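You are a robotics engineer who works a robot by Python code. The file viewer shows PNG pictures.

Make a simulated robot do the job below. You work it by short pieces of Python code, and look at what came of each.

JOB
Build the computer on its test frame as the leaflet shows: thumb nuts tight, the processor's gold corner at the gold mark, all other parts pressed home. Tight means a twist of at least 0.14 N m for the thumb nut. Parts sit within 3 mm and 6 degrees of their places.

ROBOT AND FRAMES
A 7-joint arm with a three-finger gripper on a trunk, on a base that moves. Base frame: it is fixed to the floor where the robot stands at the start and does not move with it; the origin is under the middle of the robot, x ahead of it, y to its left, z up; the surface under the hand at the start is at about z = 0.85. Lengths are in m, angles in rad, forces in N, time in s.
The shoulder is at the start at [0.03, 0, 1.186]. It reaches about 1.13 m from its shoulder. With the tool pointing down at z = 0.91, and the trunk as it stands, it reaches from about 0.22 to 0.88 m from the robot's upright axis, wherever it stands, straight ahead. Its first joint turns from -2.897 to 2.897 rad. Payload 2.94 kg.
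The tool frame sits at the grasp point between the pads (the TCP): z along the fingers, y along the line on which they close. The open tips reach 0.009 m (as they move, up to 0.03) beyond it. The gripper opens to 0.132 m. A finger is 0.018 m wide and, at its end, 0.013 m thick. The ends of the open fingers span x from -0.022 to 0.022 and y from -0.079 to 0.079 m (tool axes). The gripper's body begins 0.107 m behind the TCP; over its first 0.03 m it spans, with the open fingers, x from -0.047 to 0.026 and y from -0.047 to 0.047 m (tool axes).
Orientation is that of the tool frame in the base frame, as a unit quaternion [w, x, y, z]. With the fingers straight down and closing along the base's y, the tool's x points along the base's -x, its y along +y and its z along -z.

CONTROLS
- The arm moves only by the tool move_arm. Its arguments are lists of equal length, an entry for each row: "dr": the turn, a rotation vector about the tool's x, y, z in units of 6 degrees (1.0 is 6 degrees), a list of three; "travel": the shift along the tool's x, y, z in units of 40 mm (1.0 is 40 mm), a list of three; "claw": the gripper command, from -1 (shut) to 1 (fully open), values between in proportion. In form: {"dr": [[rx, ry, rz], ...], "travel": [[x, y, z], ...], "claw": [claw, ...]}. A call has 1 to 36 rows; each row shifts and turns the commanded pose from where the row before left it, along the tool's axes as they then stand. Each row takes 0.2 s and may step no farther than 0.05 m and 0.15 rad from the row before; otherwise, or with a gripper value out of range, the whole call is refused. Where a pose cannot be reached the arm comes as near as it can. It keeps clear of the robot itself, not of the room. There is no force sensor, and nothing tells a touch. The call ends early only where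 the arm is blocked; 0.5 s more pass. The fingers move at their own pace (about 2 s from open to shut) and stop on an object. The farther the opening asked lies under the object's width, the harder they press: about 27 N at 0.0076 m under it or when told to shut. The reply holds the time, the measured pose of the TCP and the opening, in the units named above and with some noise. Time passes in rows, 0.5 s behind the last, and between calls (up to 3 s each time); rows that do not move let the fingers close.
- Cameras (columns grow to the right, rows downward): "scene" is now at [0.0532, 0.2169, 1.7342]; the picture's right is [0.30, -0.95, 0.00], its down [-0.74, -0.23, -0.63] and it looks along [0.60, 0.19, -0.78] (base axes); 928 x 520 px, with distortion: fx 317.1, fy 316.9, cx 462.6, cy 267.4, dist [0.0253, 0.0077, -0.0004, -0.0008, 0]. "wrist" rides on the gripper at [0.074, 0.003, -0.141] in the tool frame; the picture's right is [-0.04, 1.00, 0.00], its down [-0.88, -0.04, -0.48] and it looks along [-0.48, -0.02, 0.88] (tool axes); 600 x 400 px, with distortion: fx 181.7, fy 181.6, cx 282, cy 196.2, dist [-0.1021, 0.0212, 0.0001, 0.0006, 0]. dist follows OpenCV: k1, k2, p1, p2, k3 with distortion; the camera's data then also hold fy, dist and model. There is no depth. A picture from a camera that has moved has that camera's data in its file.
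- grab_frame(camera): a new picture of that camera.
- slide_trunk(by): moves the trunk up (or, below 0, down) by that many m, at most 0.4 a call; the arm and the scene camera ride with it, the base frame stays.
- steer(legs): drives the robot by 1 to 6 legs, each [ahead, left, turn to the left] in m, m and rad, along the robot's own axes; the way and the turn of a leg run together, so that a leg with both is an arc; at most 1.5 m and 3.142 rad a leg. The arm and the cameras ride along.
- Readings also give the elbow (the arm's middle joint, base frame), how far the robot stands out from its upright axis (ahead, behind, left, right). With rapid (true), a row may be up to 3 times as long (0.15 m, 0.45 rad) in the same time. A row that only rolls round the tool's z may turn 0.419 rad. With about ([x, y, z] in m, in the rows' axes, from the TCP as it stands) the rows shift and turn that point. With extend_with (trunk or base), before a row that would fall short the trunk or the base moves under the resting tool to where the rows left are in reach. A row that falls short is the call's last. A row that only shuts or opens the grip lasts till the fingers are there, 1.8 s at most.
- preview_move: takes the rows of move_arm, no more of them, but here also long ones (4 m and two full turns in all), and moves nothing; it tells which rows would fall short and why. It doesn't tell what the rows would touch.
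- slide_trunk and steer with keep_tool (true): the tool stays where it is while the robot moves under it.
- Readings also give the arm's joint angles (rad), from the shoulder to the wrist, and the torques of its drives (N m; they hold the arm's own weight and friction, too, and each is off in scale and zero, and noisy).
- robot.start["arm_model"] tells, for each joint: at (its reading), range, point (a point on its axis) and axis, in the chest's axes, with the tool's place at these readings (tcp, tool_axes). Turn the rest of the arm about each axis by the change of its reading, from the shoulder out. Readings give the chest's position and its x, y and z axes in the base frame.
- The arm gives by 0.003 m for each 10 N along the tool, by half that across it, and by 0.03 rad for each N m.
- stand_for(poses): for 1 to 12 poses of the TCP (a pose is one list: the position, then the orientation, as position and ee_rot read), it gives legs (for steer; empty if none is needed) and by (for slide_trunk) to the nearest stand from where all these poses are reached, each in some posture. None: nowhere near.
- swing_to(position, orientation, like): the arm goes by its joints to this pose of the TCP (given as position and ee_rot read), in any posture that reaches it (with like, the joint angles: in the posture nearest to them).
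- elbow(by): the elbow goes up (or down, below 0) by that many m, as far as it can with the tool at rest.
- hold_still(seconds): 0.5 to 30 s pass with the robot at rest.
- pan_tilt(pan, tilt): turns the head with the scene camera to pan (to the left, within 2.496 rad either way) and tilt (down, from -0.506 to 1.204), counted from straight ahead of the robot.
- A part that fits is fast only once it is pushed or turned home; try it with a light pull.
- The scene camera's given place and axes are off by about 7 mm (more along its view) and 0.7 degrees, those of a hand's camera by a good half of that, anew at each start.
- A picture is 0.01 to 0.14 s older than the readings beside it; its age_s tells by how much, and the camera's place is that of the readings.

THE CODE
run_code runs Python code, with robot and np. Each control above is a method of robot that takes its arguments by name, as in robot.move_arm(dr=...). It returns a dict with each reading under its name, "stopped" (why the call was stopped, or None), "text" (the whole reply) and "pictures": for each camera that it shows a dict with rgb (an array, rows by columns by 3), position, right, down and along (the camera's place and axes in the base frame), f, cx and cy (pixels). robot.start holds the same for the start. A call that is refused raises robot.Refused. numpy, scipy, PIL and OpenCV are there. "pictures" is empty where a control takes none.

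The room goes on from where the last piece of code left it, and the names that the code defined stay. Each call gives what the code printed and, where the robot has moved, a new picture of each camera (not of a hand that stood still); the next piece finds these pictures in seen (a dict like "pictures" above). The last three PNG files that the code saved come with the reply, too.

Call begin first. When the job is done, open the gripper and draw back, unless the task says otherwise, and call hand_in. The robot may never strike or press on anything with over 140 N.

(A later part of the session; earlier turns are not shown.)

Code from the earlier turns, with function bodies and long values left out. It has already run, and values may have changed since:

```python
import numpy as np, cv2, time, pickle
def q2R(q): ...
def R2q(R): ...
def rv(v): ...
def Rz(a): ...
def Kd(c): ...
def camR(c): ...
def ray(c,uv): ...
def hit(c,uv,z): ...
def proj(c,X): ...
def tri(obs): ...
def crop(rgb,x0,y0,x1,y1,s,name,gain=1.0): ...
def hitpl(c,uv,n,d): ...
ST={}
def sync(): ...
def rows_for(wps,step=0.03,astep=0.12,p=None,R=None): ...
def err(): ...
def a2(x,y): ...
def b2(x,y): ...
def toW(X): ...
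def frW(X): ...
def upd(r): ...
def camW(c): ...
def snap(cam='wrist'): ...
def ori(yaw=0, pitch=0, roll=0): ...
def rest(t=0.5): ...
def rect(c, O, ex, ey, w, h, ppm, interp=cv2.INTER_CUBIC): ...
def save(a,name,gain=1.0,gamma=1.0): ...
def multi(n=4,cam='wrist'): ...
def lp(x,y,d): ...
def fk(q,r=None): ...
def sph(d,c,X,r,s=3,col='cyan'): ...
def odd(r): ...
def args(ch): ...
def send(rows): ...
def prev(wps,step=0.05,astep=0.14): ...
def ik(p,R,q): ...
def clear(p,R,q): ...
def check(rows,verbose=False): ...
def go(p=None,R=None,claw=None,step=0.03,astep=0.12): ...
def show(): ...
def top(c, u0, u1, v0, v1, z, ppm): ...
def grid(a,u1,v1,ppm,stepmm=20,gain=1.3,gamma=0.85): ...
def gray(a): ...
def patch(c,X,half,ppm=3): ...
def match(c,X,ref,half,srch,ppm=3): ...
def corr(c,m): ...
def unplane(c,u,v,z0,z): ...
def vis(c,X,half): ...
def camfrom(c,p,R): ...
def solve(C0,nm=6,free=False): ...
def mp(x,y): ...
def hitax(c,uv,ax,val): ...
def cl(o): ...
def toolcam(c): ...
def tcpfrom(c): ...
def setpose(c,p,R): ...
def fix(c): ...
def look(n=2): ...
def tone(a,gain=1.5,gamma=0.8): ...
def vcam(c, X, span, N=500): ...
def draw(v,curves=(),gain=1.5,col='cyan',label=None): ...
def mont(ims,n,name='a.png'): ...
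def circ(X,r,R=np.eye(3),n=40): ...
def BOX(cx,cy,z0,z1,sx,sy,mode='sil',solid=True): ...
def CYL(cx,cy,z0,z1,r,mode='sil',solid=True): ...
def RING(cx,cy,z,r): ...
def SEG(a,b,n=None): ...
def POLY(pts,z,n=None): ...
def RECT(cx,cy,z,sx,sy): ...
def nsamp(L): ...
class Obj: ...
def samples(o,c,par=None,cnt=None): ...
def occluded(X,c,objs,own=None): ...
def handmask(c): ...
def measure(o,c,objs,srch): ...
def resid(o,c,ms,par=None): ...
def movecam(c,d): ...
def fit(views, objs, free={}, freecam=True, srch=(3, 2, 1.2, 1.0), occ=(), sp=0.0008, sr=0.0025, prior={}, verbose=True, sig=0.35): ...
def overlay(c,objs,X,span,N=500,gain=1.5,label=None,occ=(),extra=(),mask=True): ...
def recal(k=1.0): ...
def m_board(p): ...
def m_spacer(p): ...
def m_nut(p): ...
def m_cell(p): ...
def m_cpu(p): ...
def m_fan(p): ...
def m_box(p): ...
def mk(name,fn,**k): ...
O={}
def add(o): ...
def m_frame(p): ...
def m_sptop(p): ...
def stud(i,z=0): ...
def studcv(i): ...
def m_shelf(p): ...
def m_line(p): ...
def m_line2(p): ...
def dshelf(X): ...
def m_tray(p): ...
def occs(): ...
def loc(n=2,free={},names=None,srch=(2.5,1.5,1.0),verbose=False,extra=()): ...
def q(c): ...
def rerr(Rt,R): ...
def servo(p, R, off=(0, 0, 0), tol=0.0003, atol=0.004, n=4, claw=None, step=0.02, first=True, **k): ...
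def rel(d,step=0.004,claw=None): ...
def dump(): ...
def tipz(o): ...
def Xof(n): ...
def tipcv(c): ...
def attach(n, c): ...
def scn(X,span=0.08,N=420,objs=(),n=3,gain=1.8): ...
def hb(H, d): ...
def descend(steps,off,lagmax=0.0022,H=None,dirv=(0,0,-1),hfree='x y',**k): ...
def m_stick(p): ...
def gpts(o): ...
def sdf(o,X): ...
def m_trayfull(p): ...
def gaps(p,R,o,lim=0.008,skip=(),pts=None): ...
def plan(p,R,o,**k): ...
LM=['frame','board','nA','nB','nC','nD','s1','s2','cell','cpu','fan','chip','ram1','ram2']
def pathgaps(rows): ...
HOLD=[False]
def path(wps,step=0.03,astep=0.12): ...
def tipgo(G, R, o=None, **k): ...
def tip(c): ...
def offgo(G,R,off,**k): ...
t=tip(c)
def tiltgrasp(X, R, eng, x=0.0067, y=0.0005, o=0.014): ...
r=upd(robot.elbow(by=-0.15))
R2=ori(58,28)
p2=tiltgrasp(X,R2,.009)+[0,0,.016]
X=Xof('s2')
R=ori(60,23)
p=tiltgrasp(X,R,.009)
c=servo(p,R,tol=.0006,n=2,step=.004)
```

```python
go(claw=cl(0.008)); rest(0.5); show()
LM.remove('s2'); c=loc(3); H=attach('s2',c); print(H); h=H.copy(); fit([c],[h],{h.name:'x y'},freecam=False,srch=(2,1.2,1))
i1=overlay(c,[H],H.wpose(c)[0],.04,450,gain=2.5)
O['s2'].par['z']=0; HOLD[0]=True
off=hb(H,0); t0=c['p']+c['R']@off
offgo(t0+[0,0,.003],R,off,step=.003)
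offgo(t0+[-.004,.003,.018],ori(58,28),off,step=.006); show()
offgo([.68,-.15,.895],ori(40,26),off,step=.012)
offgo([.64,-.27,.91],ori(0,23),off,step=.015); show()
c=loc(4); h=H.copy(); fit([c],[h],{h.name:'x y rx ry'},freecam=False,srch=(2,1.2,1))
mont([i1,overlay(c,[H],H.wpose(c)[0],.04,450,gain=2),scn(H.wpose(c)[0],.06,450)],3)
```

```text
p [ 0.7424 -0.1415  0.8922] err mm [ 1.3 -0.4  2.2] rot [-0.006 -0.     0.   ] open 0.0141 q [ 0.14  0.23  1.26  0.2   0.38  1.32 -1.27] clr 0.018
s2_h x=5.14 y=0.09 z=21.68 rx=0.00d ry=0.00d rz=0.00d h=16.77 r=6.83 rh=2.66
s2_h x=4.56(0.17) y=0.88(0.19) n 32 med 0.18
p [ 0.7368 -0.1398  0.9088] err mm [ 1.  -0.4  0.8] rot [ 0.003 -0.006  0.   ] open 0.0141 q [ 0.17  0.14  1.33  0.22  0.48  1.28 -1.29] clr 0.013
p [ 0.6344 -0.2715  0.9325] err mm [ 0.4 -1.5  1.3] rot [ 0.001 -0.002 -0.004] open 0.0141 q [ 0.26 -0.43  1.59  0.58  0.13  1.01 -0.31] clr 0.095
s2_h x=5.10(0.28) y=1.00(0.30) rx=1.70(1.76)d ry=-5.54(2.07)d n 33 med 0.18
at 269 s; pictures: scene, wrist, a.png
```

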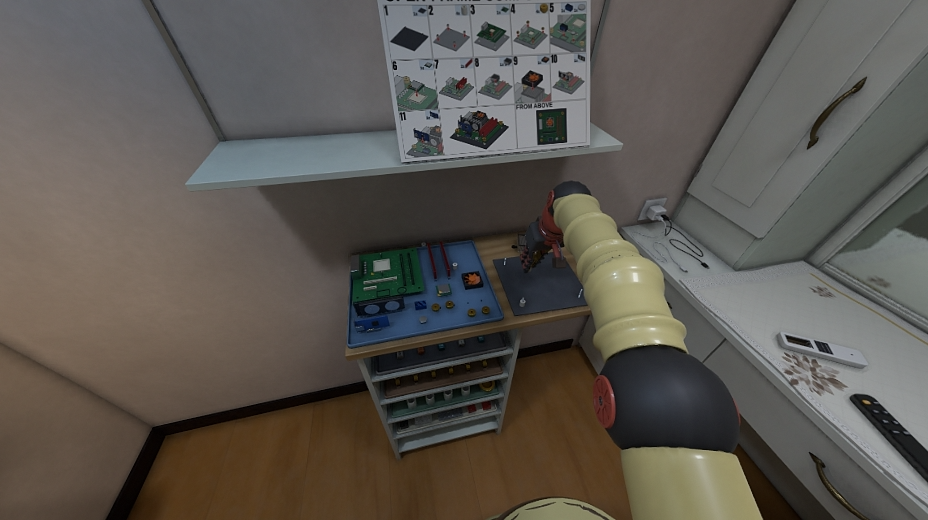

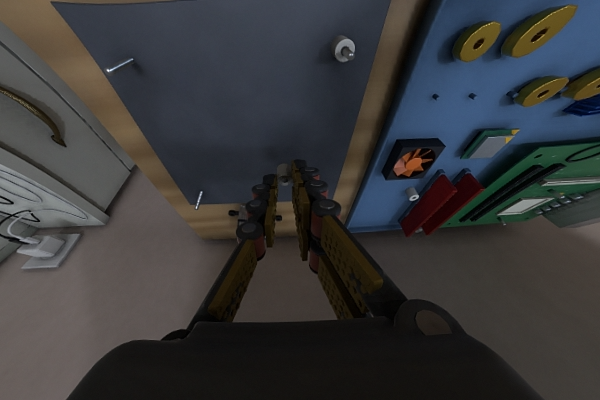

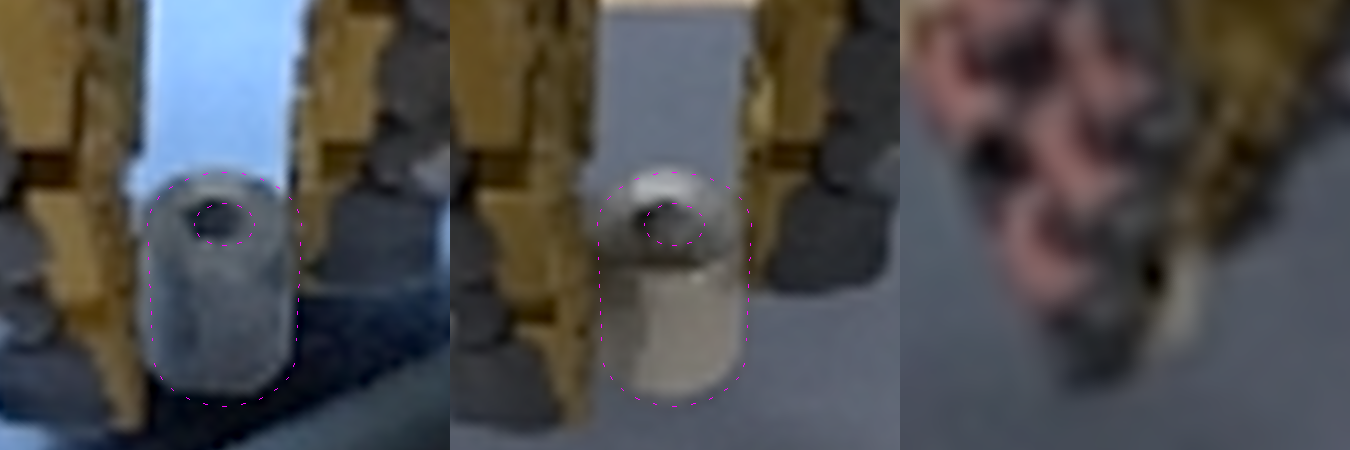

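```python
H.par.update(x=.0047,y=.0009,h=.0162)
S=stud(2,.0308); R=ori(0,23)@np.eye(3)
Rup=H.pose()[1]; print('axis',(R@Rup)[:,2])
offgo(S+[0,0,.010],R,hb(H,.0162),step=.012)
c=servo(S+[0,0,0.0025],R,off=hb(H,.0162),step=0.004,tol=.0004); print(q(c)); show()
i1=overlay(c,[H],S,.05,450,extra=studcv(2),gain=2); i2=scn(S,.06,450)
c,ok=descend([.002]*4+[.004]*2,hb(H,.0162),H=H)
mont([i1,i2,overlay(c,[H],S,.05,450,extra=studcv(2),gain=2)],3)
```

```text
axis [-0.0047  0.005   1.    ]
  servo [1.9  0.53 1.  ] [-4.1  3.3  1. ] sd [0.11 0.09 0.09]
  servo [-0.18 -0.48  1.14] [-4.   1.9  1.3] sd [0.11 0.09 0.09]
  servo [ 0.24  0.13 -0.96] [-4.3  2.2  1.1] sd [0.11 0.09 0.09]
  servo [ 0.32  0.16 -0.86] [-4.2  2.5  1.3] sd [0.11 0.09 0.09]
  servo [ 0.09 -0.32 -0.12] [-4.2  2.2  1.1] sd [0.11 0.09 0.09]
frame:49/0.11 board:282/0.16 s1:52/0.07 cpu:110/0.18 fan:155/0.09 ram1:92/0.18 ram2:96/0.22
p [ 0.708  -0.2271  0.9284] err mm [0.8 0.1 0.5] rot [-0.001 -0.006 -0.   ] open 0.0141 q [ 0.16 -0.16  1.44  0.46  0.08  1.   -0.19] clr 0.029
[ 711.34 -227.    888.11] lag -0.12 dtau [ 0.9 -0.   0.6] o 0.0141 [-0.09 -0.05]
[ 712.45 -226.92  886.14] lag -0.09 dtau [ 0.4 -0.3  1. ] o 0.0141 [-0.08 -0.07]
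[ 712.48 -226.99  883.63] lag -0.61 dtau [ 0.8 -0.   1. ] o 0.0141 [-0.08  0.01]
[ 712.39 -227.41  881.69] lag -0.55 dtau [0.3 0.2 0.2] o 0.0141 [-0.06 -0.02]
[ 711.5  -227.29  877.42] lag -0.82 dtau [ 0.9 -0.1  0.6] o 0.0141 [-0.08 -0.13]
[ 712.1  -226.81  874.24] lag 0.00 dtau [ 0.1 -0.4  1. ] o 0.0141 [-0.12 -0.11]
at 278 s; pictures: scene, wrist, a.png
```

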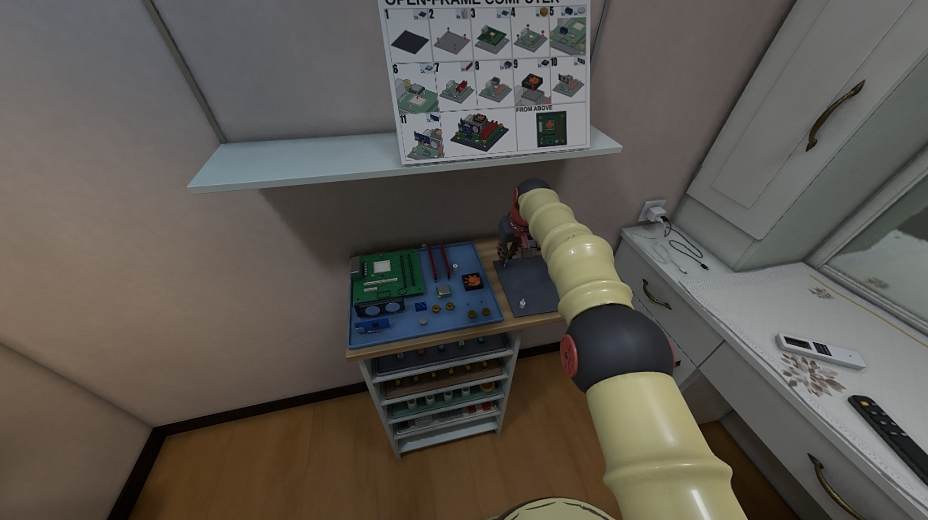

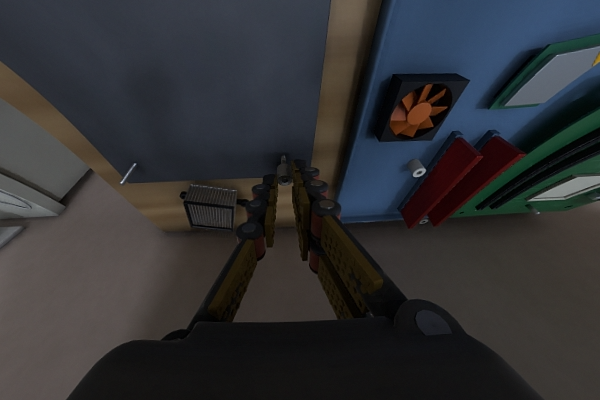

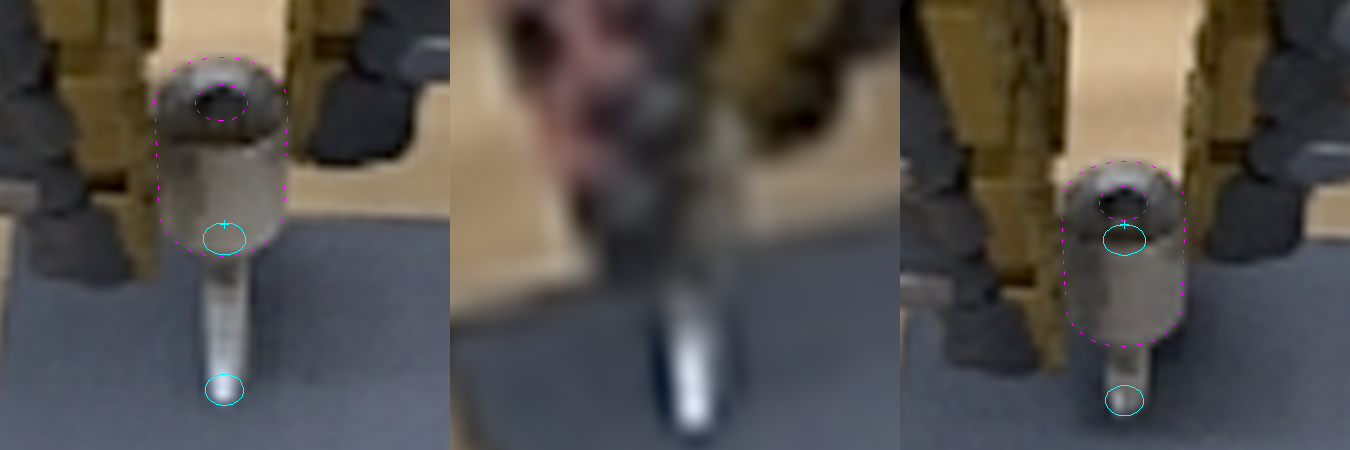

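```python
c,ok=descend([.008,.006,.002,.0015,.0015,.0015],hb(H,.0162),H=H,lagmax=0.002)
rel([0,0,0.002]); go(claw=cl(0.024)); HOLD[0]=False; rel([0,0,0.03],step=0.004)
O['s2'].par.update(zip('xyz',stud(2,.0163)))
t=tip(loc()); tipgo([0.64,-0.2,0.92],ori(30,15)); tipgo([0.64,-0.09,0.915],ori(90,0,-22),.021); show()
X=Xof('s1'); R=ori(90,0,-15); off=np.array([-.0062,.0005,tipz(.021)]); G=X-[0,0,.0094]
plan(G-R@off,R,.021); R2=ori(90,0,-22); G2=G+[-.002,0,.016]; plan(G2-R2@off,R2,.021)
offgo(G2+[-.04,-.003,.005],R2,off,step=.015)
c=servo(G2,R2,off=off,tol=.001,n=1,free={'s1':'x y'},verbose=True,step=.012); show(); X=Xof('s1'); G=X-[0,0,.0094]
c=servo(G+[0,0,.003],R,off=off,tol=.0007,n=2,step=.005); 
c=servo(G,R,off=off,tol=.0007,n=2,step=.004); show(); print(gaps(c['p'],c['R'],.021))
mont([overlay(c,[O['s1']],X,.06,500,extra=tipcv(c),gain=2),scn(X,.06,500)],2)
```

```text
[ 711.99 -226.48  865.33] lag -0.91 dtau [-0.1  0.8  0.1] o 0.0141 [ 0.01 -0.18]
[ 711.94 -227.37  859.74] lag -0.50 dtau [-0.1  0.6 -0.7] o 0.0141 [-0.14 -0.16]
[ 712.09 -226.96  858.07] lag -0.16 dtau [ 0.2 -0.2 -0.2] o 0.0141 [-0.33 -0.2 ]
[ 712.03 -227.13  856.97] lag 0.23 dtau [2.3 1.6 0.3] o 0.0141 [-0.48 -0.27]
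[ 712.06 -226.91  856.95] lag 1.71 dtau [4.8 3.2 2. ] o 0.0141 [-0.59 -0.26]
[ 712.1  -226.9   856.94] lag 3.20 dtau [5.4 4.5 2.2] o 0.0141 [-0.52 -0.23]
p [ 0.6293 -0.0904  0.9451] err mm [ 0.5 -0.7  2.6] rot [-0.003 -0.    -0.001] open 0.0214 q [-0.08 -0.48  1.53  0.71 -0.04  1.   -1.48] clr 0.087
gaps {'floor': 1.0, 'table': 3.8, 's1': 2.1, 'ram2': 6.2} shelf 0.012 q [-0.08  0.06  1.31  0.4  -0.02  1.11 -1.49]
gaps {'s1': 5.3, 'ram2': 6.1} shelf 0.027 q [-0.08 -0.1   1.41  0.48 -0.04  0.97 -1.48]
s1 x=729.76(0.20) y=-76.29(0.20) n 38 med 0.09
  servo [-1.89 -0.85  1.82] [ 4.  -9.9 -3.5] sd [0.08 0.07 0.14]
s1 x=729.83(0.19) y=-76.18(0.19) n 43 med 0.07
  servo [ 0.46 -0.59 -0.26] [ 4.1 -6.7 -3.5] sd [0.08 0.07 0.14]
p [ 0.717  -0.0831  0.9052] err mm [ 1.8 -0.1 -0.1] rot [-0.003 -0.     0.001] open 0.0214 q [-0.08 -0.12  1.38  0.52 -0.04  0.97 -1.48] clr 0.025
  servo [-0.8   0.8  -0.81] [-4.9  2.2  1.3] sd [0.07 0.07 0.12]
  servo [ 0.09 -0.58  0.07] [-4.4  2.4  0.7] sd [0.07 0.07 0.12]
  servo [ 0.2   0.66 -0.02] [ 5.5 -0.8  0.7] sd [0.07 0.07 0.12]
p [ 0.7219 -0.0843  0.8894] err mm [ 1.4 -0.9 -0.1] rot [-0.006 -0.001 -0.001] open 0.0214 q [-0.08  0.03  1.27  0.48 -0.03  1.09 -1.49] clr 0.012
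{'floor': 1.0, 'table': 3.8, 's1': 2.0, 'ram2': 6.6}
at 296 s; pictures: scene, wrist, a.png
```

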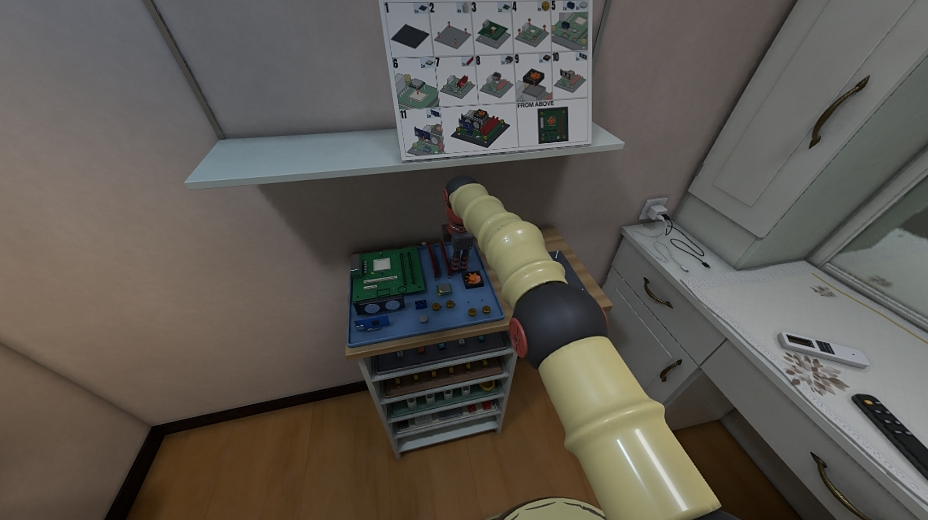

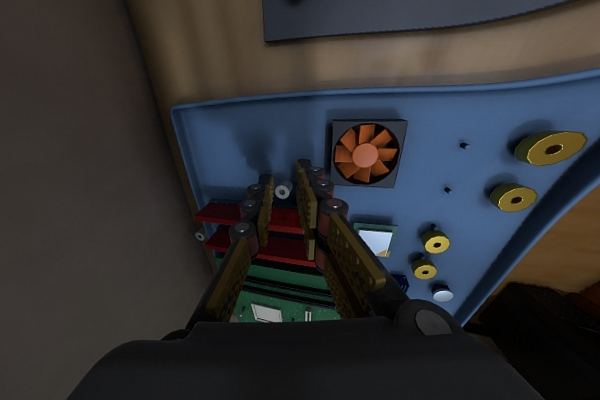

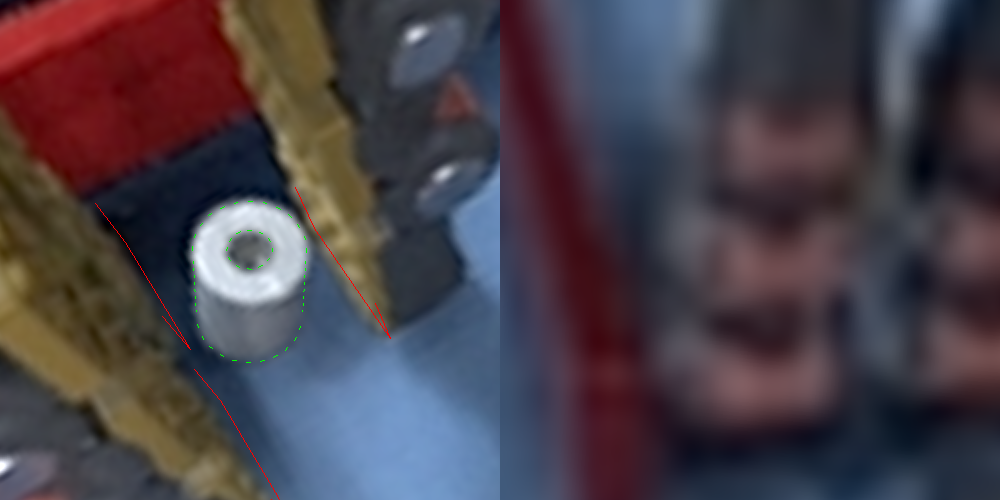

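```python
go(claw=cl(0.016)); go(claw=cl(0.008)); rest(0.5); show()
LM.remove('s1'); c=loc(3)
H=O['s1'].copy('s1_h'); H.hand=True; H.R0=np.diag([-1.,1,-1]); H.par.update(x=-.0062,y=.0008,z=tipz(.014)-.0095,h=.0162)
h=H.copy(); fit([c],[h],{h.name:'x y rx'},freecam=False,srch=(2,1.2,1)); print(tip(c))
mont([overlay(c,[h],X,.05,500,gain=2),draw(vcam(c,X,.05,500),gain=2)],2)
```

```text
p [ 0.7213 -0.0837  0.8897] err mm [ 0.7 -0.3  0.2] rot [-0.    -0.007  0.002] open 0.0147 q [-0.08  0.03  1.27  0.48 -0.02  1.09 -1.49] clr 0.013
s1_h x=-5.59(0.19) y=0.58(0.22) rx=-4.72(1.58)d n 33 med 0.09
[ 0.7299 -0.0823  0.8616]
at 299 s; pictures: scene, wrist, a.png
```

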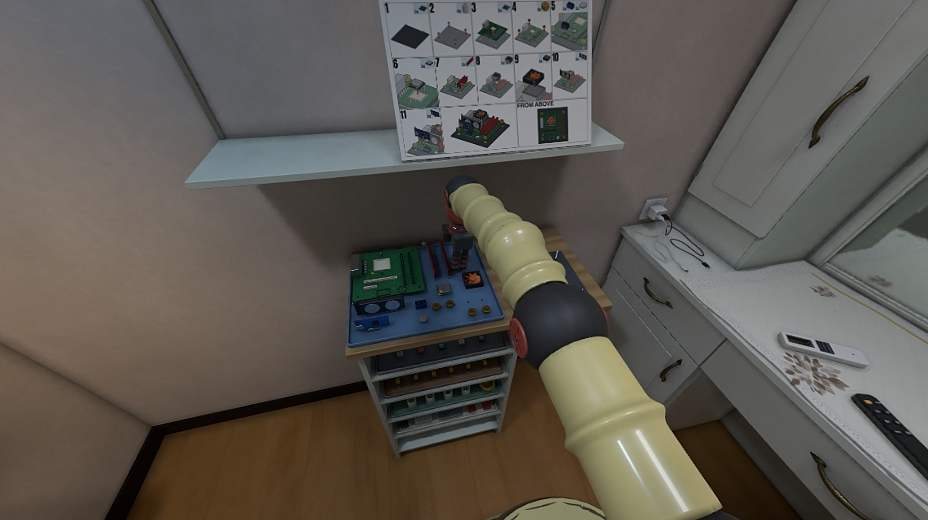

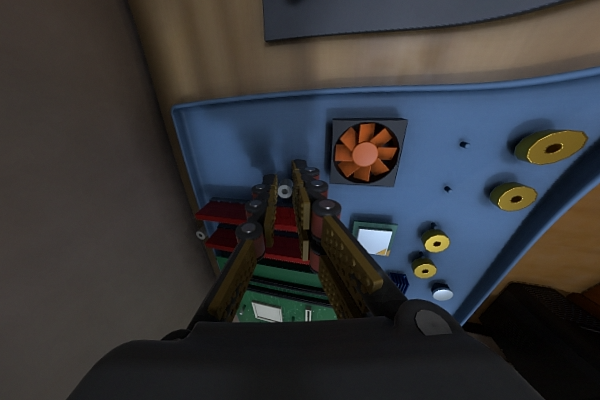

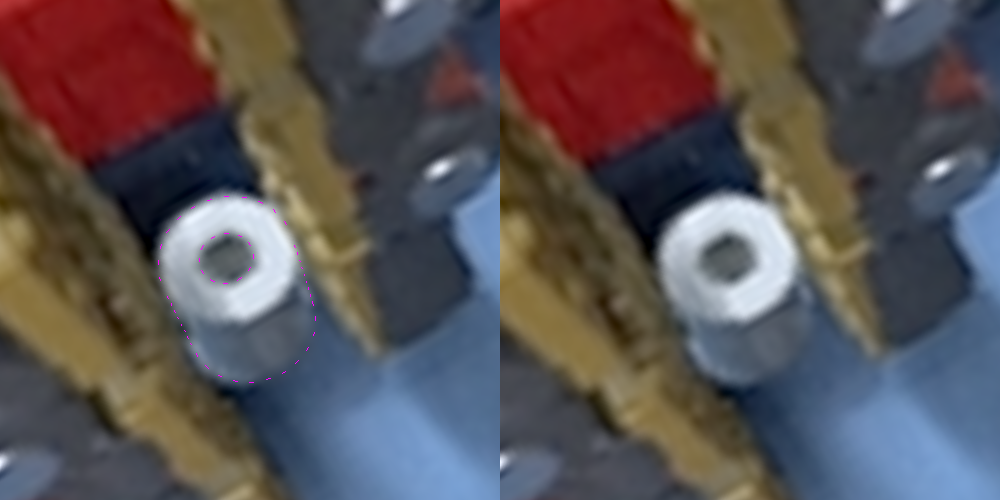

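```python
O['s1'].par['z']=0; HOLD[0]=True; H=h; off=hb(H,0); t0=c['p']+c['R']@off
offgo(t0+[-.002,-.001,.003],ori(90,0,-17),off,step=.003); go(claw=cl(0.006)); show()
offgo(t0+[-.008,-.004,.022],ori(90,0,-23),off,step=.006)
offgo([.66,-.09,.90],ori(90,0,-20),off,step=.012)
offgo([.61,-.2,.925],ori(45,0,-8),off,step=.015)
offgo([.58,-.31,.915],ori(0,0,0),off,step=.015); show()
c=loc(4); h=H.copy(); fit([c],[h],{h.name:'x y rx ry'},freecam=False,srch=(2,1.2,1))
mont([overlay(c,[h],H.wpose(c)[0],.04,450,gain=2),draw(vcam(c,H.wpose(c)[0],.04,450),gain=2),scn(H.wpose(c)[0],.06,450)],3)
```

```text
p [ 0.7193 -0.084   0.8936] err mm [ 1.5 -0.2  0.1] rot [-0.005 -0.004  0.001] open 0.0144 q [-0.08 -0.02  1.3   0.5  -0.02  1.05 -1.49] clr 0.015
p [ 0.5716 -0.3116  0.9346] err mm [-1.  -0.5 -0.8] rot [-0.008 -0.     0.001] open 0.0144 q [ 0.3  -0.17  1.25  0.64  0.    1.42 -0.31] clr 0.055
s1_h x=-5.30(0.23) y=0.55(0.28) rx=-3.43(2.08)d ry=-2.15(1.74)d n 28 med 0.15
at 308 s; pictures: scene, wrist, a.png
```

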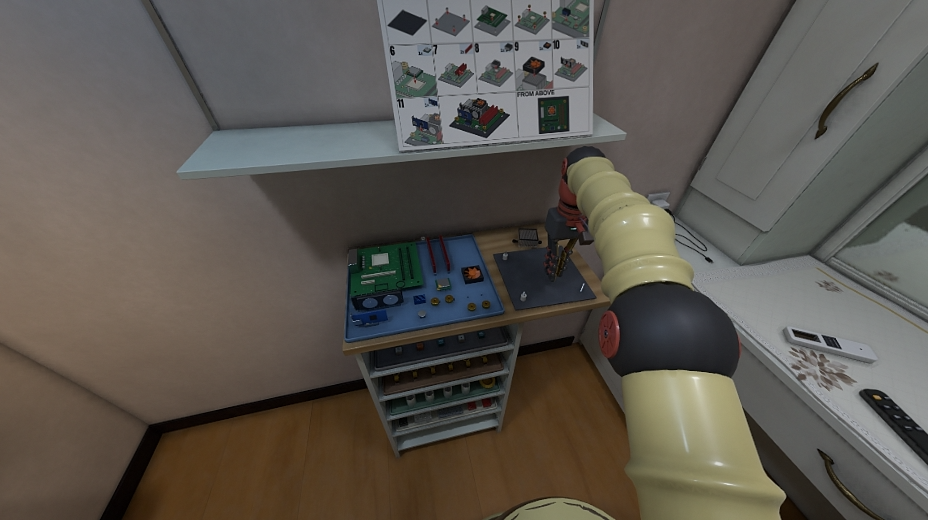

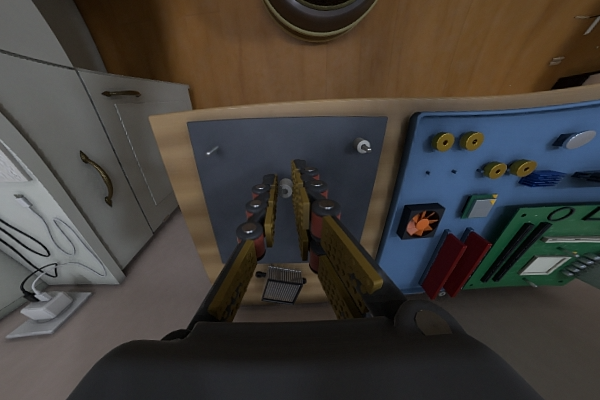

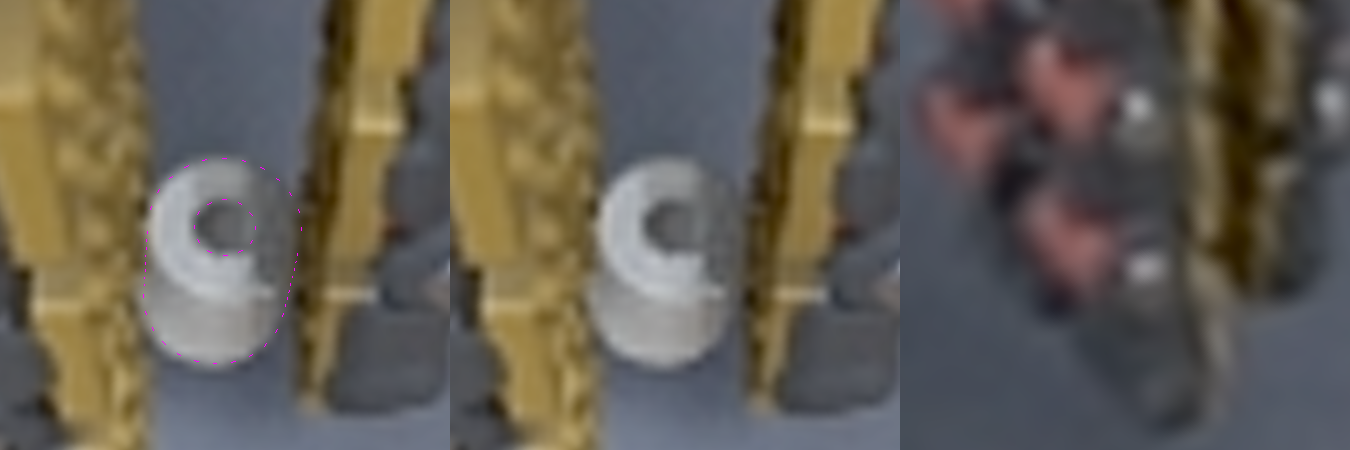

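```python
src=r'''
def upright(R,H):
    a=R@H.pose()[1][:,2]; w=np.cross(a,[0,0,1.]); s=np.linalg.norm(w)
    return rv(w/s*np.arcsin(s))@R if s>1e-9 else R
'''
open('lib18.py','w').write(src); exec(src)
H=h; H.par['ry']*=0.4; S=stud(1,.0308); R=upright(ori(0,0),H)
offgo(S+[0,0,.010],R,hb(H,.0162),step=.012)
c=servo(S+[0,0,0.0025],R,off=hb(H,.0162),step=0.004,tol=.0005,n=3); print(q(c)); show()
i1=overlay(c,[H],S,.05,450,extra=studcv(1),gain=2)
c,ok=descend([.002]*4+[.004]*2,hb(H,.0162),H=H)
if ok: c,ok=descend([.008,.006,.002,.0015,.0015,.0015],hb(H,.0162),H=H,lagmax=0.002)
mont([i1,overlay(c,[H],S-[0,0,.015],.05,450,extra=studcv(1),gain=2)],2)
```

```text
servo [1.19 0.43 0.06] [-1.6  5.4  0.9] sd [0.24 0.21 0.24]
  servo [ 0.65  1.08 -0.15] [-1.9  5.   0.2] sd [0.24 0.2  0.23]
  servo [-0.56  0.6  -0.58] [-1.7  5.3  0.9] sd [0.24 0.21 0.24]
  servo [ 0.11 -0.21  0.42] [-1.8  5.6  0.5] sd [0.24 0.21 0.23]
frame:33/0.07 board:98/0.09 nB:51/0.22 nC:56/0.26 nD:56/0.22 cpu:120/0.21 fan:161/0.13 ram1:80/0.13 ram2:94/0.16
p [ 0.5403 -0.3872  0.9258] err mm [ 1.4 -0.7 -0.5] rot [-0.003 -0.007 -0.001] open 0.0144 q [ 0.42 -0.19  1.25  0.68 -0.06  1.38 -0.41] clr 0.086
[ 545.05 -387.3   887.94] lag 0.23 dtau [ 0.5 -0.9 -0.1] o 0.0144 [-0.12  0.18]
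[ 544.86 -387.85  887.7 ] lag 2.00 dtau [1.8 0.3 1.3] o 0.0144 [-0.13  0.14]
[ 544.91 -388.15  884.23] lag 0.53 dtau [-0.4 -0.6  0.9] o 0.0144 [-0.09  0.15]
[ 545.22 -388.19  882.07] lag 0.36 dtau [ 0.1 -0.7  0. ] o 0.0144 [-0.11  0.16]
[ 544.84 -387.5   876.99] lag -0.71 dtau [ 0.4 -1.8  0.5] o 0.0144 [-0.05  0.22]
[ 544.82 -387.7   873.18] lag -0.52 dtau [ 0.2 -0.7  0.9] o 0.0144 [-0.05  0.2 ]
[ 544.6  -387.22  865.26] lag 0.08 dtau [-0.5  0.4  0.2] o 0.0141 [-0.02  0.18]
[ 544.26 -387.29  859.11] lag -0.07 dtau [-0.7  0.  -0.7] o 0.0141 [-0.11  0.16]
[ 544.18 -387.1   858.81] lag 1.63 dtau [0.3 0.9 0.6] o 0.0141 [-0.1   0.18]
[ 544.11 -387.21  858.72] lag 3.04 dtau [2.8 2.2 0.6] o 0.0141 [-0.09  0.17]
at 319 s; pictures: scene, wrist, a.png
```

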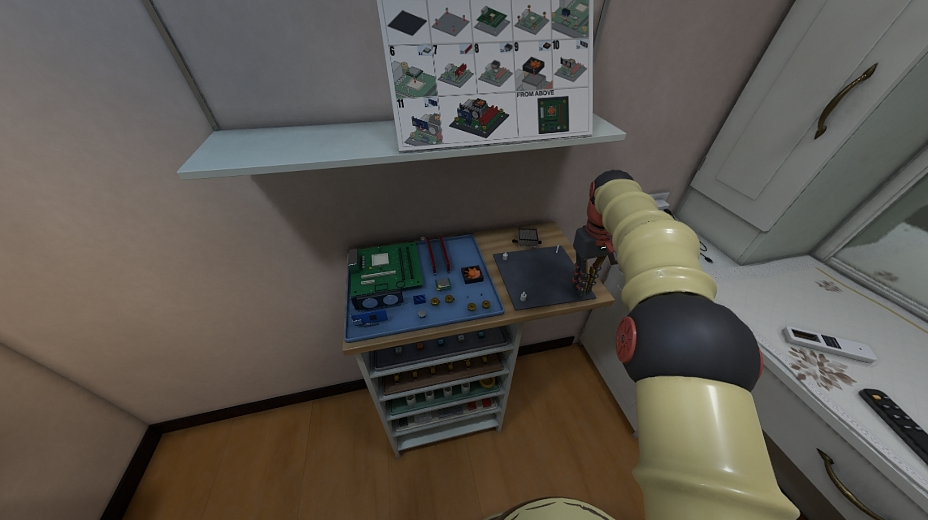

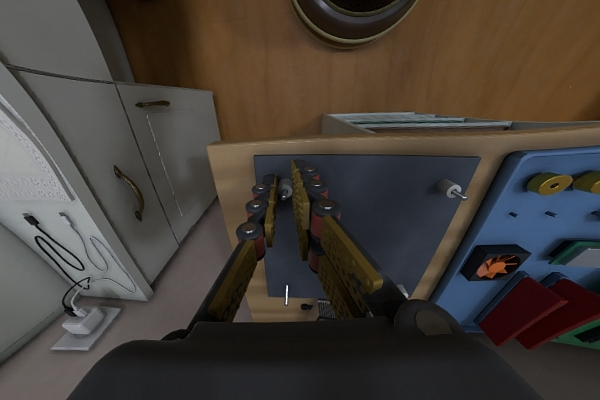

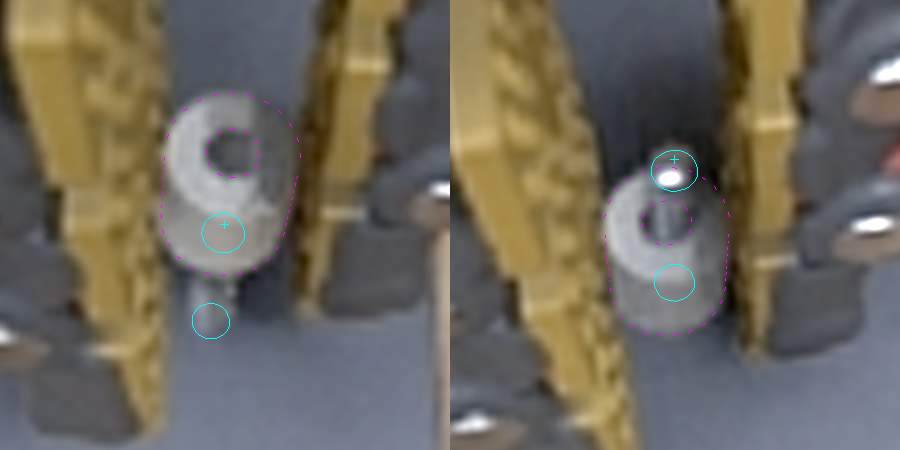

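```python
rel([0,0,0.002]); go(claw=cl(0.024)); HOLD[0]=False; rel([0,0,0.03],step=0.004); rel([0,0,0.03],step=0.015)
O['s1'].par.update(zip('xyz',stud(1,.0163))); dump()
X4=Xof('s4'); print(X4)
TB=np.array([0,-.0785,tipz(.132)])
for o_ in((-2,22,25),(-3,24,25),(-4,26,25),(-4,28,22)):
    R=ori(*o_); print(o_,'y',R[:,1],np.degrees(np.arctan2(-R[0,1],R[1,1])))
    for v in(.018,-.03,-.12):
        G=np.array([.8555-.0202*v,v,.8575]); plan(G-R@TB,R,.132)
```

```text
[0.8504 0.0044 0.8655]
(-2, 22, 25) y [-0.1266  0.9113  0.3918] 7.90856163915417
gaps {'rims': 2.9, 'floor': 7.3, 'table': 3.9, 'wall': 3.1, 's4': 2.0} shelf 0.035 q [-0.15  0.52  0.94  0.19  0.41  1.08 -0.03]
gaps {'rims': 2.9, 'floor': 7.2, 'table': 3.9, 'wall': 3.1} shelf 0.034 q [-0.09  0.5   0.95  0.21  0.44  1.1  -0.1 ]
gaps {'rims': 2.7, 'floor': 7.1, 'table': 3.9, 'wall': 3.1} shelf 0.034 q [ 0.03  0.5   0.95  0.22  0.48  1.15 -0.22]
(-3, 24, 25) y [-0.1242  0.9141  0.3861] 7.7394080821874836
gaps {'rims': 2.4, 'floor': 7.3, 'table': 3.6, 'wall': 3.2, 's4': 2.1} shelf 0.039 q [-0.16  0.47  0.99  0.2   0.41  1.02 -0.03]
gaps {'rims': 2.3, 'floor': 7.2, 'table': 3.6, 'wall': 3.2} shelf 0.038 q [-0.09  0.45  1.    0.23  0.44  1.04 -0.1 ]
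gaps {'rims': 2.2, 'floor': 7.0, 'table': 3.6, 'wall': 3.2} shelf 0.038 q [ 0.03  0.45  1.    0.24  0.49  1.09 -0.23]
(-4, 26, 25) y [-0.1216  0.917   0.3798] 7.55300153674682
gaps {'rims': 1.8, 'floor': 7.2, 'table': 3.4, 'wall': 3.4, 's4': 2.1, 'ram1': 6.3} shelf 0.040 q [-0.16  0.43  1.03  0.22  0.4   0.96 -0.03]
gaps {'rims': 1.8, 'floor': 7.1, 'table': 3.4, 'wall': 3.4, 'ram2': 6.5} shelf 0.040 q [-0.1   0.4   1.05  0.25  0.44  0.98 -0.11]
gaps {'rims': 1.6, 'floor': 7.0, 'table': 3.4, 'wall': 3.4} shelf 0.040 q [ 0.03  0.4   1.04  0.26  0.49  1.03 -0.24]
(-4, 28, 22) y [-0.1108  0.9372  0.3308] 6.740205161279522
gaps {'rims': 1.4, 'floor': 7.1, 'table': 3.1, 'wall': 3.5, 's4': 2.6, 'ram1': 5.3} shelf 0.039 q [-0.18  0.4   1.07  0.23  0.33  0.91  0.02]
gaps {'rims': 1.4, 'floor': 7.0, 'table': 3.1, 'wall': 3.5, 'ram2': 5.0} shelf 0.039 q [-0.12  0.37  1.08  0.26  0.37  0.92 -0.06]
gaps {'rims': 1.2, 'floor': 6.9, 'table': 3.1, 'wall': 3.5} shelf 0.039 q [ 0.01  0.36  1.08  0.28  0.44  0.96 -0.21]
at 323 s; pictures: scene, wrist
```

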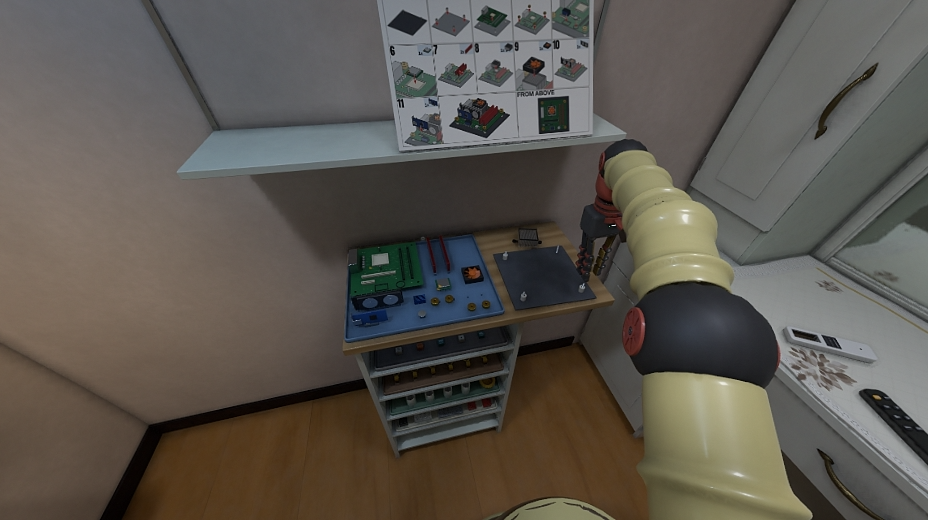

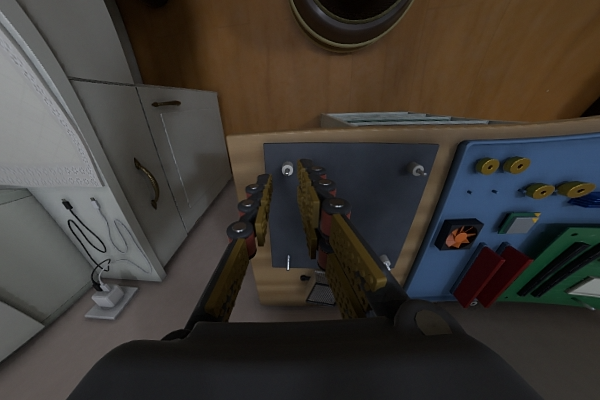

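```python
LM=['frame','board','nA','nB','nC','nD','cell','cpu','fan','chip','ram1','ram2']
R=ori(-3,22,25); RA=ori(-6,31,25)
offgo([.60,-.25,.935],ori(0,10,10),[0,0,.02],claw=1); offgo([.62,.0,.93],RA,TB); show()
r=upd(robot.elbow(by=-0.1)); show()
offgo([.72,.026,.90],RA,TB,step=.015); show()
offgo([.79,.026,.89],RA,TB,step=.015); show()
c=servo([.843,.026,.884],RA,off=TB,tol=.001,n=1,step=.01); show(); print(q(c),gaps(c['p'],c['R'],.132,lim=.03))
mont([overlay(c,[O['s4']],X4,.1,500,extra=tipcv(c),gain=2.2),scn(X4,.15,500)],2)
```

```text
p [0.6038 0.0705 0.9662] err mm [-1.1  0.8 -0.4] rot [ 0.001 -0.008 -0.002] open 0.1318 q [-0.22 -0.65  1.52  0.94  0.39  0.73 -0.01] clr 0.128
p [0.603  0.0711 0.9697] err mm [-1.9  1.3  3.1] rot [-0.001 -0.007 -0.003] open 0.1318 q [-0.22 -0.7   1.61  0.83  0.36  0.79  0.02] clr 0.127
p [0.7053 0.095  0.9376] err mm [ 0.4 -0.8  1. ] rot [ 0.001 -0.004 -0.001] open 0.1318 q [-0.22 -0.27  1.49  0.6   0.39  0.71 -0.02] clr 0.068
p [0.7751 0.0941 0.9263] err mm [ 0.2 -1.7 -0.3] rot [-0.001 -0.007 -0.003] open 0.1318 q [-0.2   0.02  1.32  0.45  0.4   0.75 -0.03] clr 0.030
  servo [ 0.8  -0.02  0.82] [-0.9  1.1  3.9] sd [0.07 0.06 0.09]
  servo [ 0.36  0.58 -1.25] [-2.2  2.3  3.6] sd [0.08 0.07 0.09]
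p [0.8285 0.0944 0.9225] err mm [ 0.  -1.4  1.3] rot [-0.001 -0.007 -0.003] open 0.1318 q [-0.18  0.24  1.16  0.34  0.39  0.81 -0.02] clr 0.028
board:335/0.18 ram1:48/0.21 ram2:34/0.10 {'rims': 16.4, 'floor': 27.6, 'wall': 16.1, 'board': 10.5, 's4': 24.3, 'ram1': 16.7}
at 336 s; pictures: scene, wrist, a.png
```

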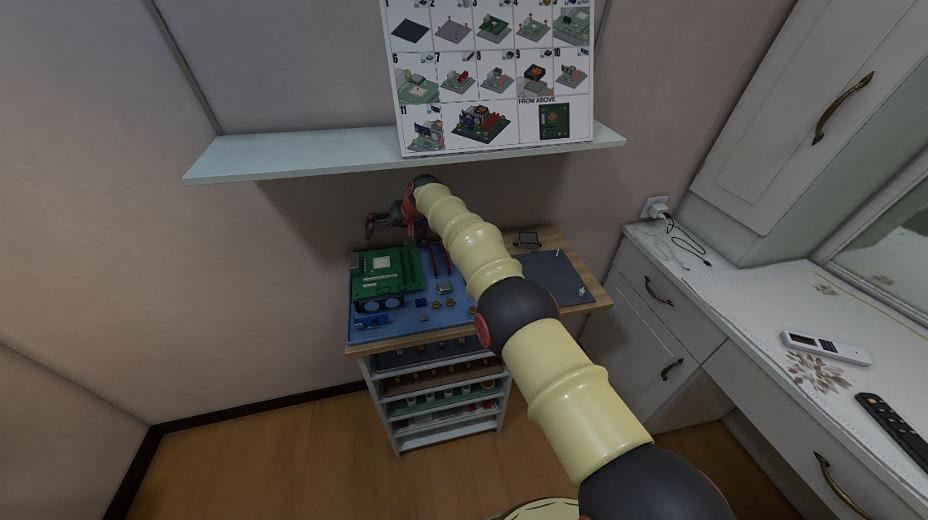

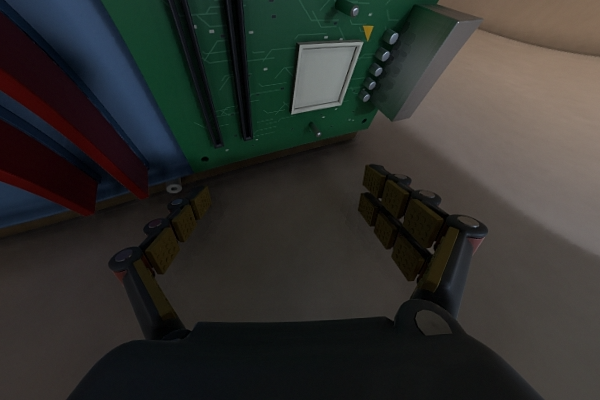

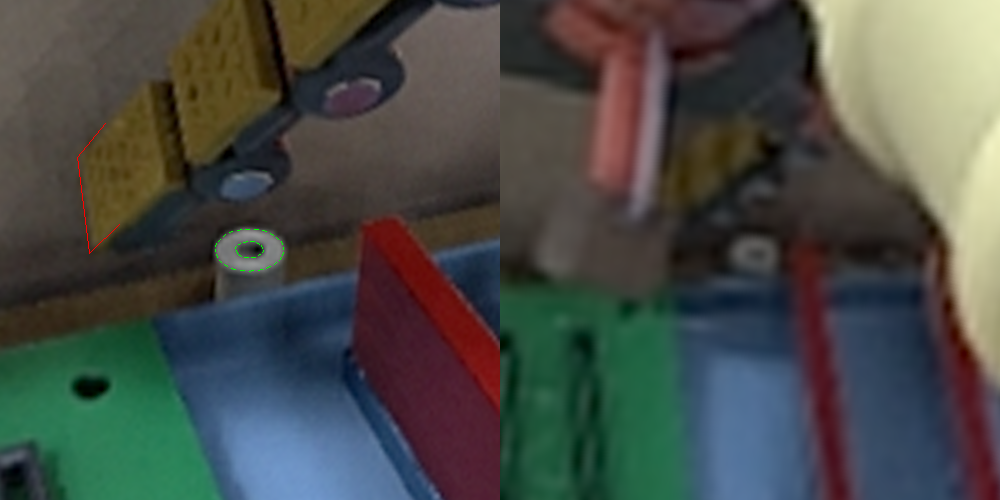

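```python
src=r'''
def trackspacer(c,n,guess,rng=(.012,.012)):
    # coarse search of the white top ring on its plane, then edge fit
    o=O[n]; z=o.par['z']; ppm=2
    a=top(c,guess[0]-rng[0]-.01,guess[0]+rng[0]+.01,guess[1]-rng[1]-.01,guess[1]+rng[1]+.01,z,ppm).min(2).astype(np.float32)
    yy,xx=np.mgrid[-19.5:20,-19.5:20]/ppm; rr=np.hypot(xx,yy); T=((rr<6.8)&(rr>2.8)).astype(np.float32)
    r=cv2.matchTemplate(a,T,cv2.TM_CCOEFF_NORMED); _,mx,_,(x,y)=cv2.minMaxLoc(r)
    o.par['x']=guess[0]+rng[0]-y/ppm/1000; o.par['y']=guess[1]+rng[1]-x/ppm/1000
    fit([c],[o],{n:'x y'},freecam=False,srch=(1.5,1),verbose=False); print(n,np.round(Xof(n)*1000,1),'score %.2f'%mx); return mx
'''
open('lib19.py','w').write(src); exec(src)
c=servo([.852,.025,.872],R,off=TB,tol=.0008,n=2,step=.005); show(); print(gaps(c['p'],c['R'],.132))
c=servo([.8545,.024,.858],R,off=TB,tol=.0008,n=2,step=.004); show(); print(gaps(c['p'],c['R'],.132))
ims=[overlay(c,[O['s4']],X4,.07,400,gain=2.2)]
SKIP={'s4'}
for d in(.012,.008,.010):
    rel([.0202*d,-d,0],step=.003); c=loc(); t=c['p']+c['R']@TB; print(np.round(t*1000,1),gaps(c['p'],c['R'],.132,lim=.005)); ims.append(overlay(c,[],[.85,t[1]-.012,.865],.07,400,gain=2.2))
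mont(ims,4)
```

```text
servo [-0.26  0.22 -1.59] [-0.3 -2.8 -1.9] sd [0.06 0.06 0.11]
  servo [ 0.78 -0.44  0.22] [-0.1 -1.4 -1.1] sd [0.06 0.06 0.1 ]
  servo [ 0.18 -0.64 -0.38] [-2.   0.5 -2.4] sd [0.07 0.06 0.11]
p [0.8381 0.0925 0.9116] err mm [-2.3 -1.6  2.3] rot [-0.001 -0.008 -0.   ] open 0.1318 q [-0.16  0.47  0.93  0.27  0.41  1.04 -0.02] clr 0.019
{'rims': 6.5, 'wall': 6.3}
  servo [-0.5  -0.52  1.8 ] [-1.  -0.2 -1.8] sd [0.06 0.05 0.11]
  servo [ 0.85  0.71 -0.49] [-0.7 -0.4 -1.4] sd [0.06 0.05 0.11]
  servo [-0.55  0.78 -0.26] [-2.7  0.4 -2.7] sd [0.06 0.05 0.11]
p [0.843  0.0906 0.8979] err mm [-0.3 -2.   1.6] rot [ 0.002 -0.004  0.003] open 0.1318 q [-0.15  0.49  0.93  0.28  0.42  1.03 -0.03] clr 0.028
{'rims': 3.4, 'floor': 7.6, 'table': 4.7, 'wall': 3.1, 's4': 7.1}
[856.4  12.5 857.3] {'rims': 3.8, 'table': 3.7, 'wall': 1.9, 's4': -2.4}
[856.5   4.  857.2] {'rims': 3.7, 'table': 3.7, 'wall': 2.0, 's4': -5.8}
[856.4  -5.5 857.3] {'rims': 3.4, 'table': 3.7, 'wall': 2.3, 's4': -5.9}
at 345 s; pictures: scene, wrist, a.png
```

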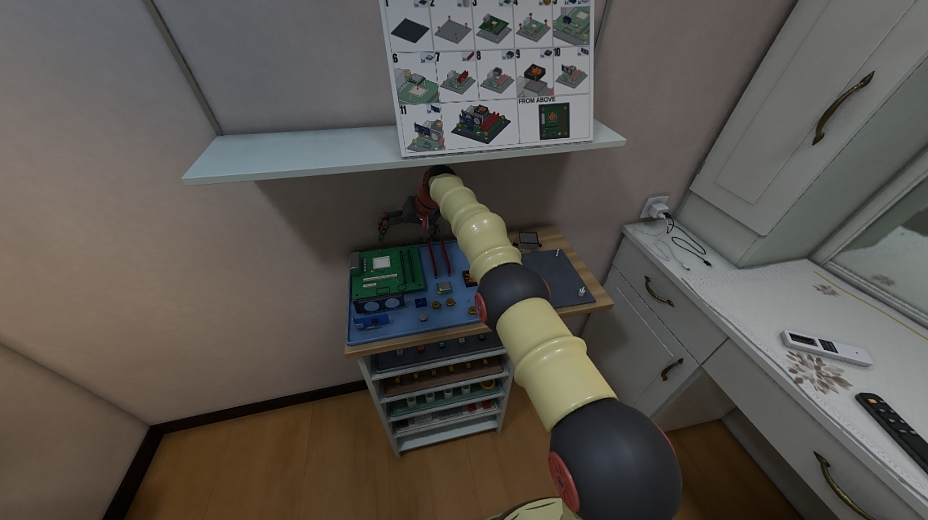

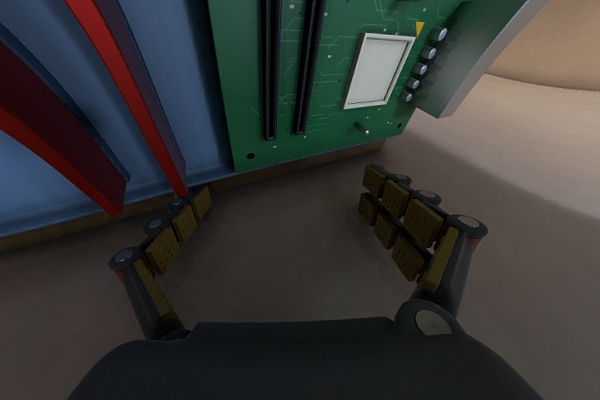

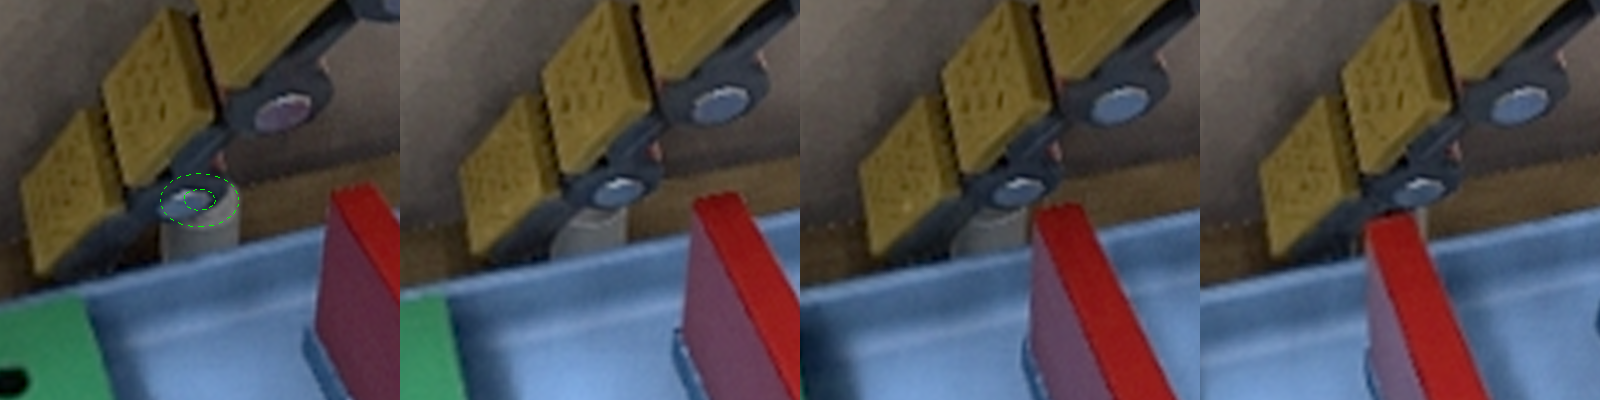

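```python
ims=[]
for d in(.018,.02,.025,.025):
    rel([.0202*d-(.0003 if len(ims)<2 else 0),-d,0],step=.003); c=loc(); t=c['p']+c['R']@TB; print(np.round(t*1000,1),gaps(c['p'],c['R'],.132,lim=.005,skip=['s4']),q(c)); ims.append(overlay(c,[],[.85,t[1]-.012,.865],.06,400,gain=2.5))
show(); ims.append(scn(t,.1,400))
mont(ims,3)
```

```text
[856.6 -24.8 857.2] {'rims': 3.2, 'table': 3.7, 'wall': 2.5} board:311/0.20 ram1:48/0.29 ram2:46/0.12
[857.1 -44.2 857.6] {'rims': 3.4, 'table': 4.0, 'wall': 2.4} board:318/0.21 ram1:48/0.26 ram2:41/0.18
[857.7 -68.1 857.6] {'rims': 3.5, 'table': 4.0, 'wall': 2.3} board:313/0.18 ram1:47/0.18 ram2:35/0.28
[857.4 -92.4 858.2] {'rims': 3.2, 'table': 4.6, 'wall': 3.0} board:320/0.18 ram1:51/0.17 ram2:49/0.24
p [ 0.8453 -0.0252  0.8986] err mm [0.2 0.2 2.3] rot [ 0.004 -0.007  0.003] open 0.1318 q [ 0.    0.46  0.94  0.31  0.48  1.08 -0.2 ] clr 0.027
at 353 s; pictures: scene, wrist, a.png
```

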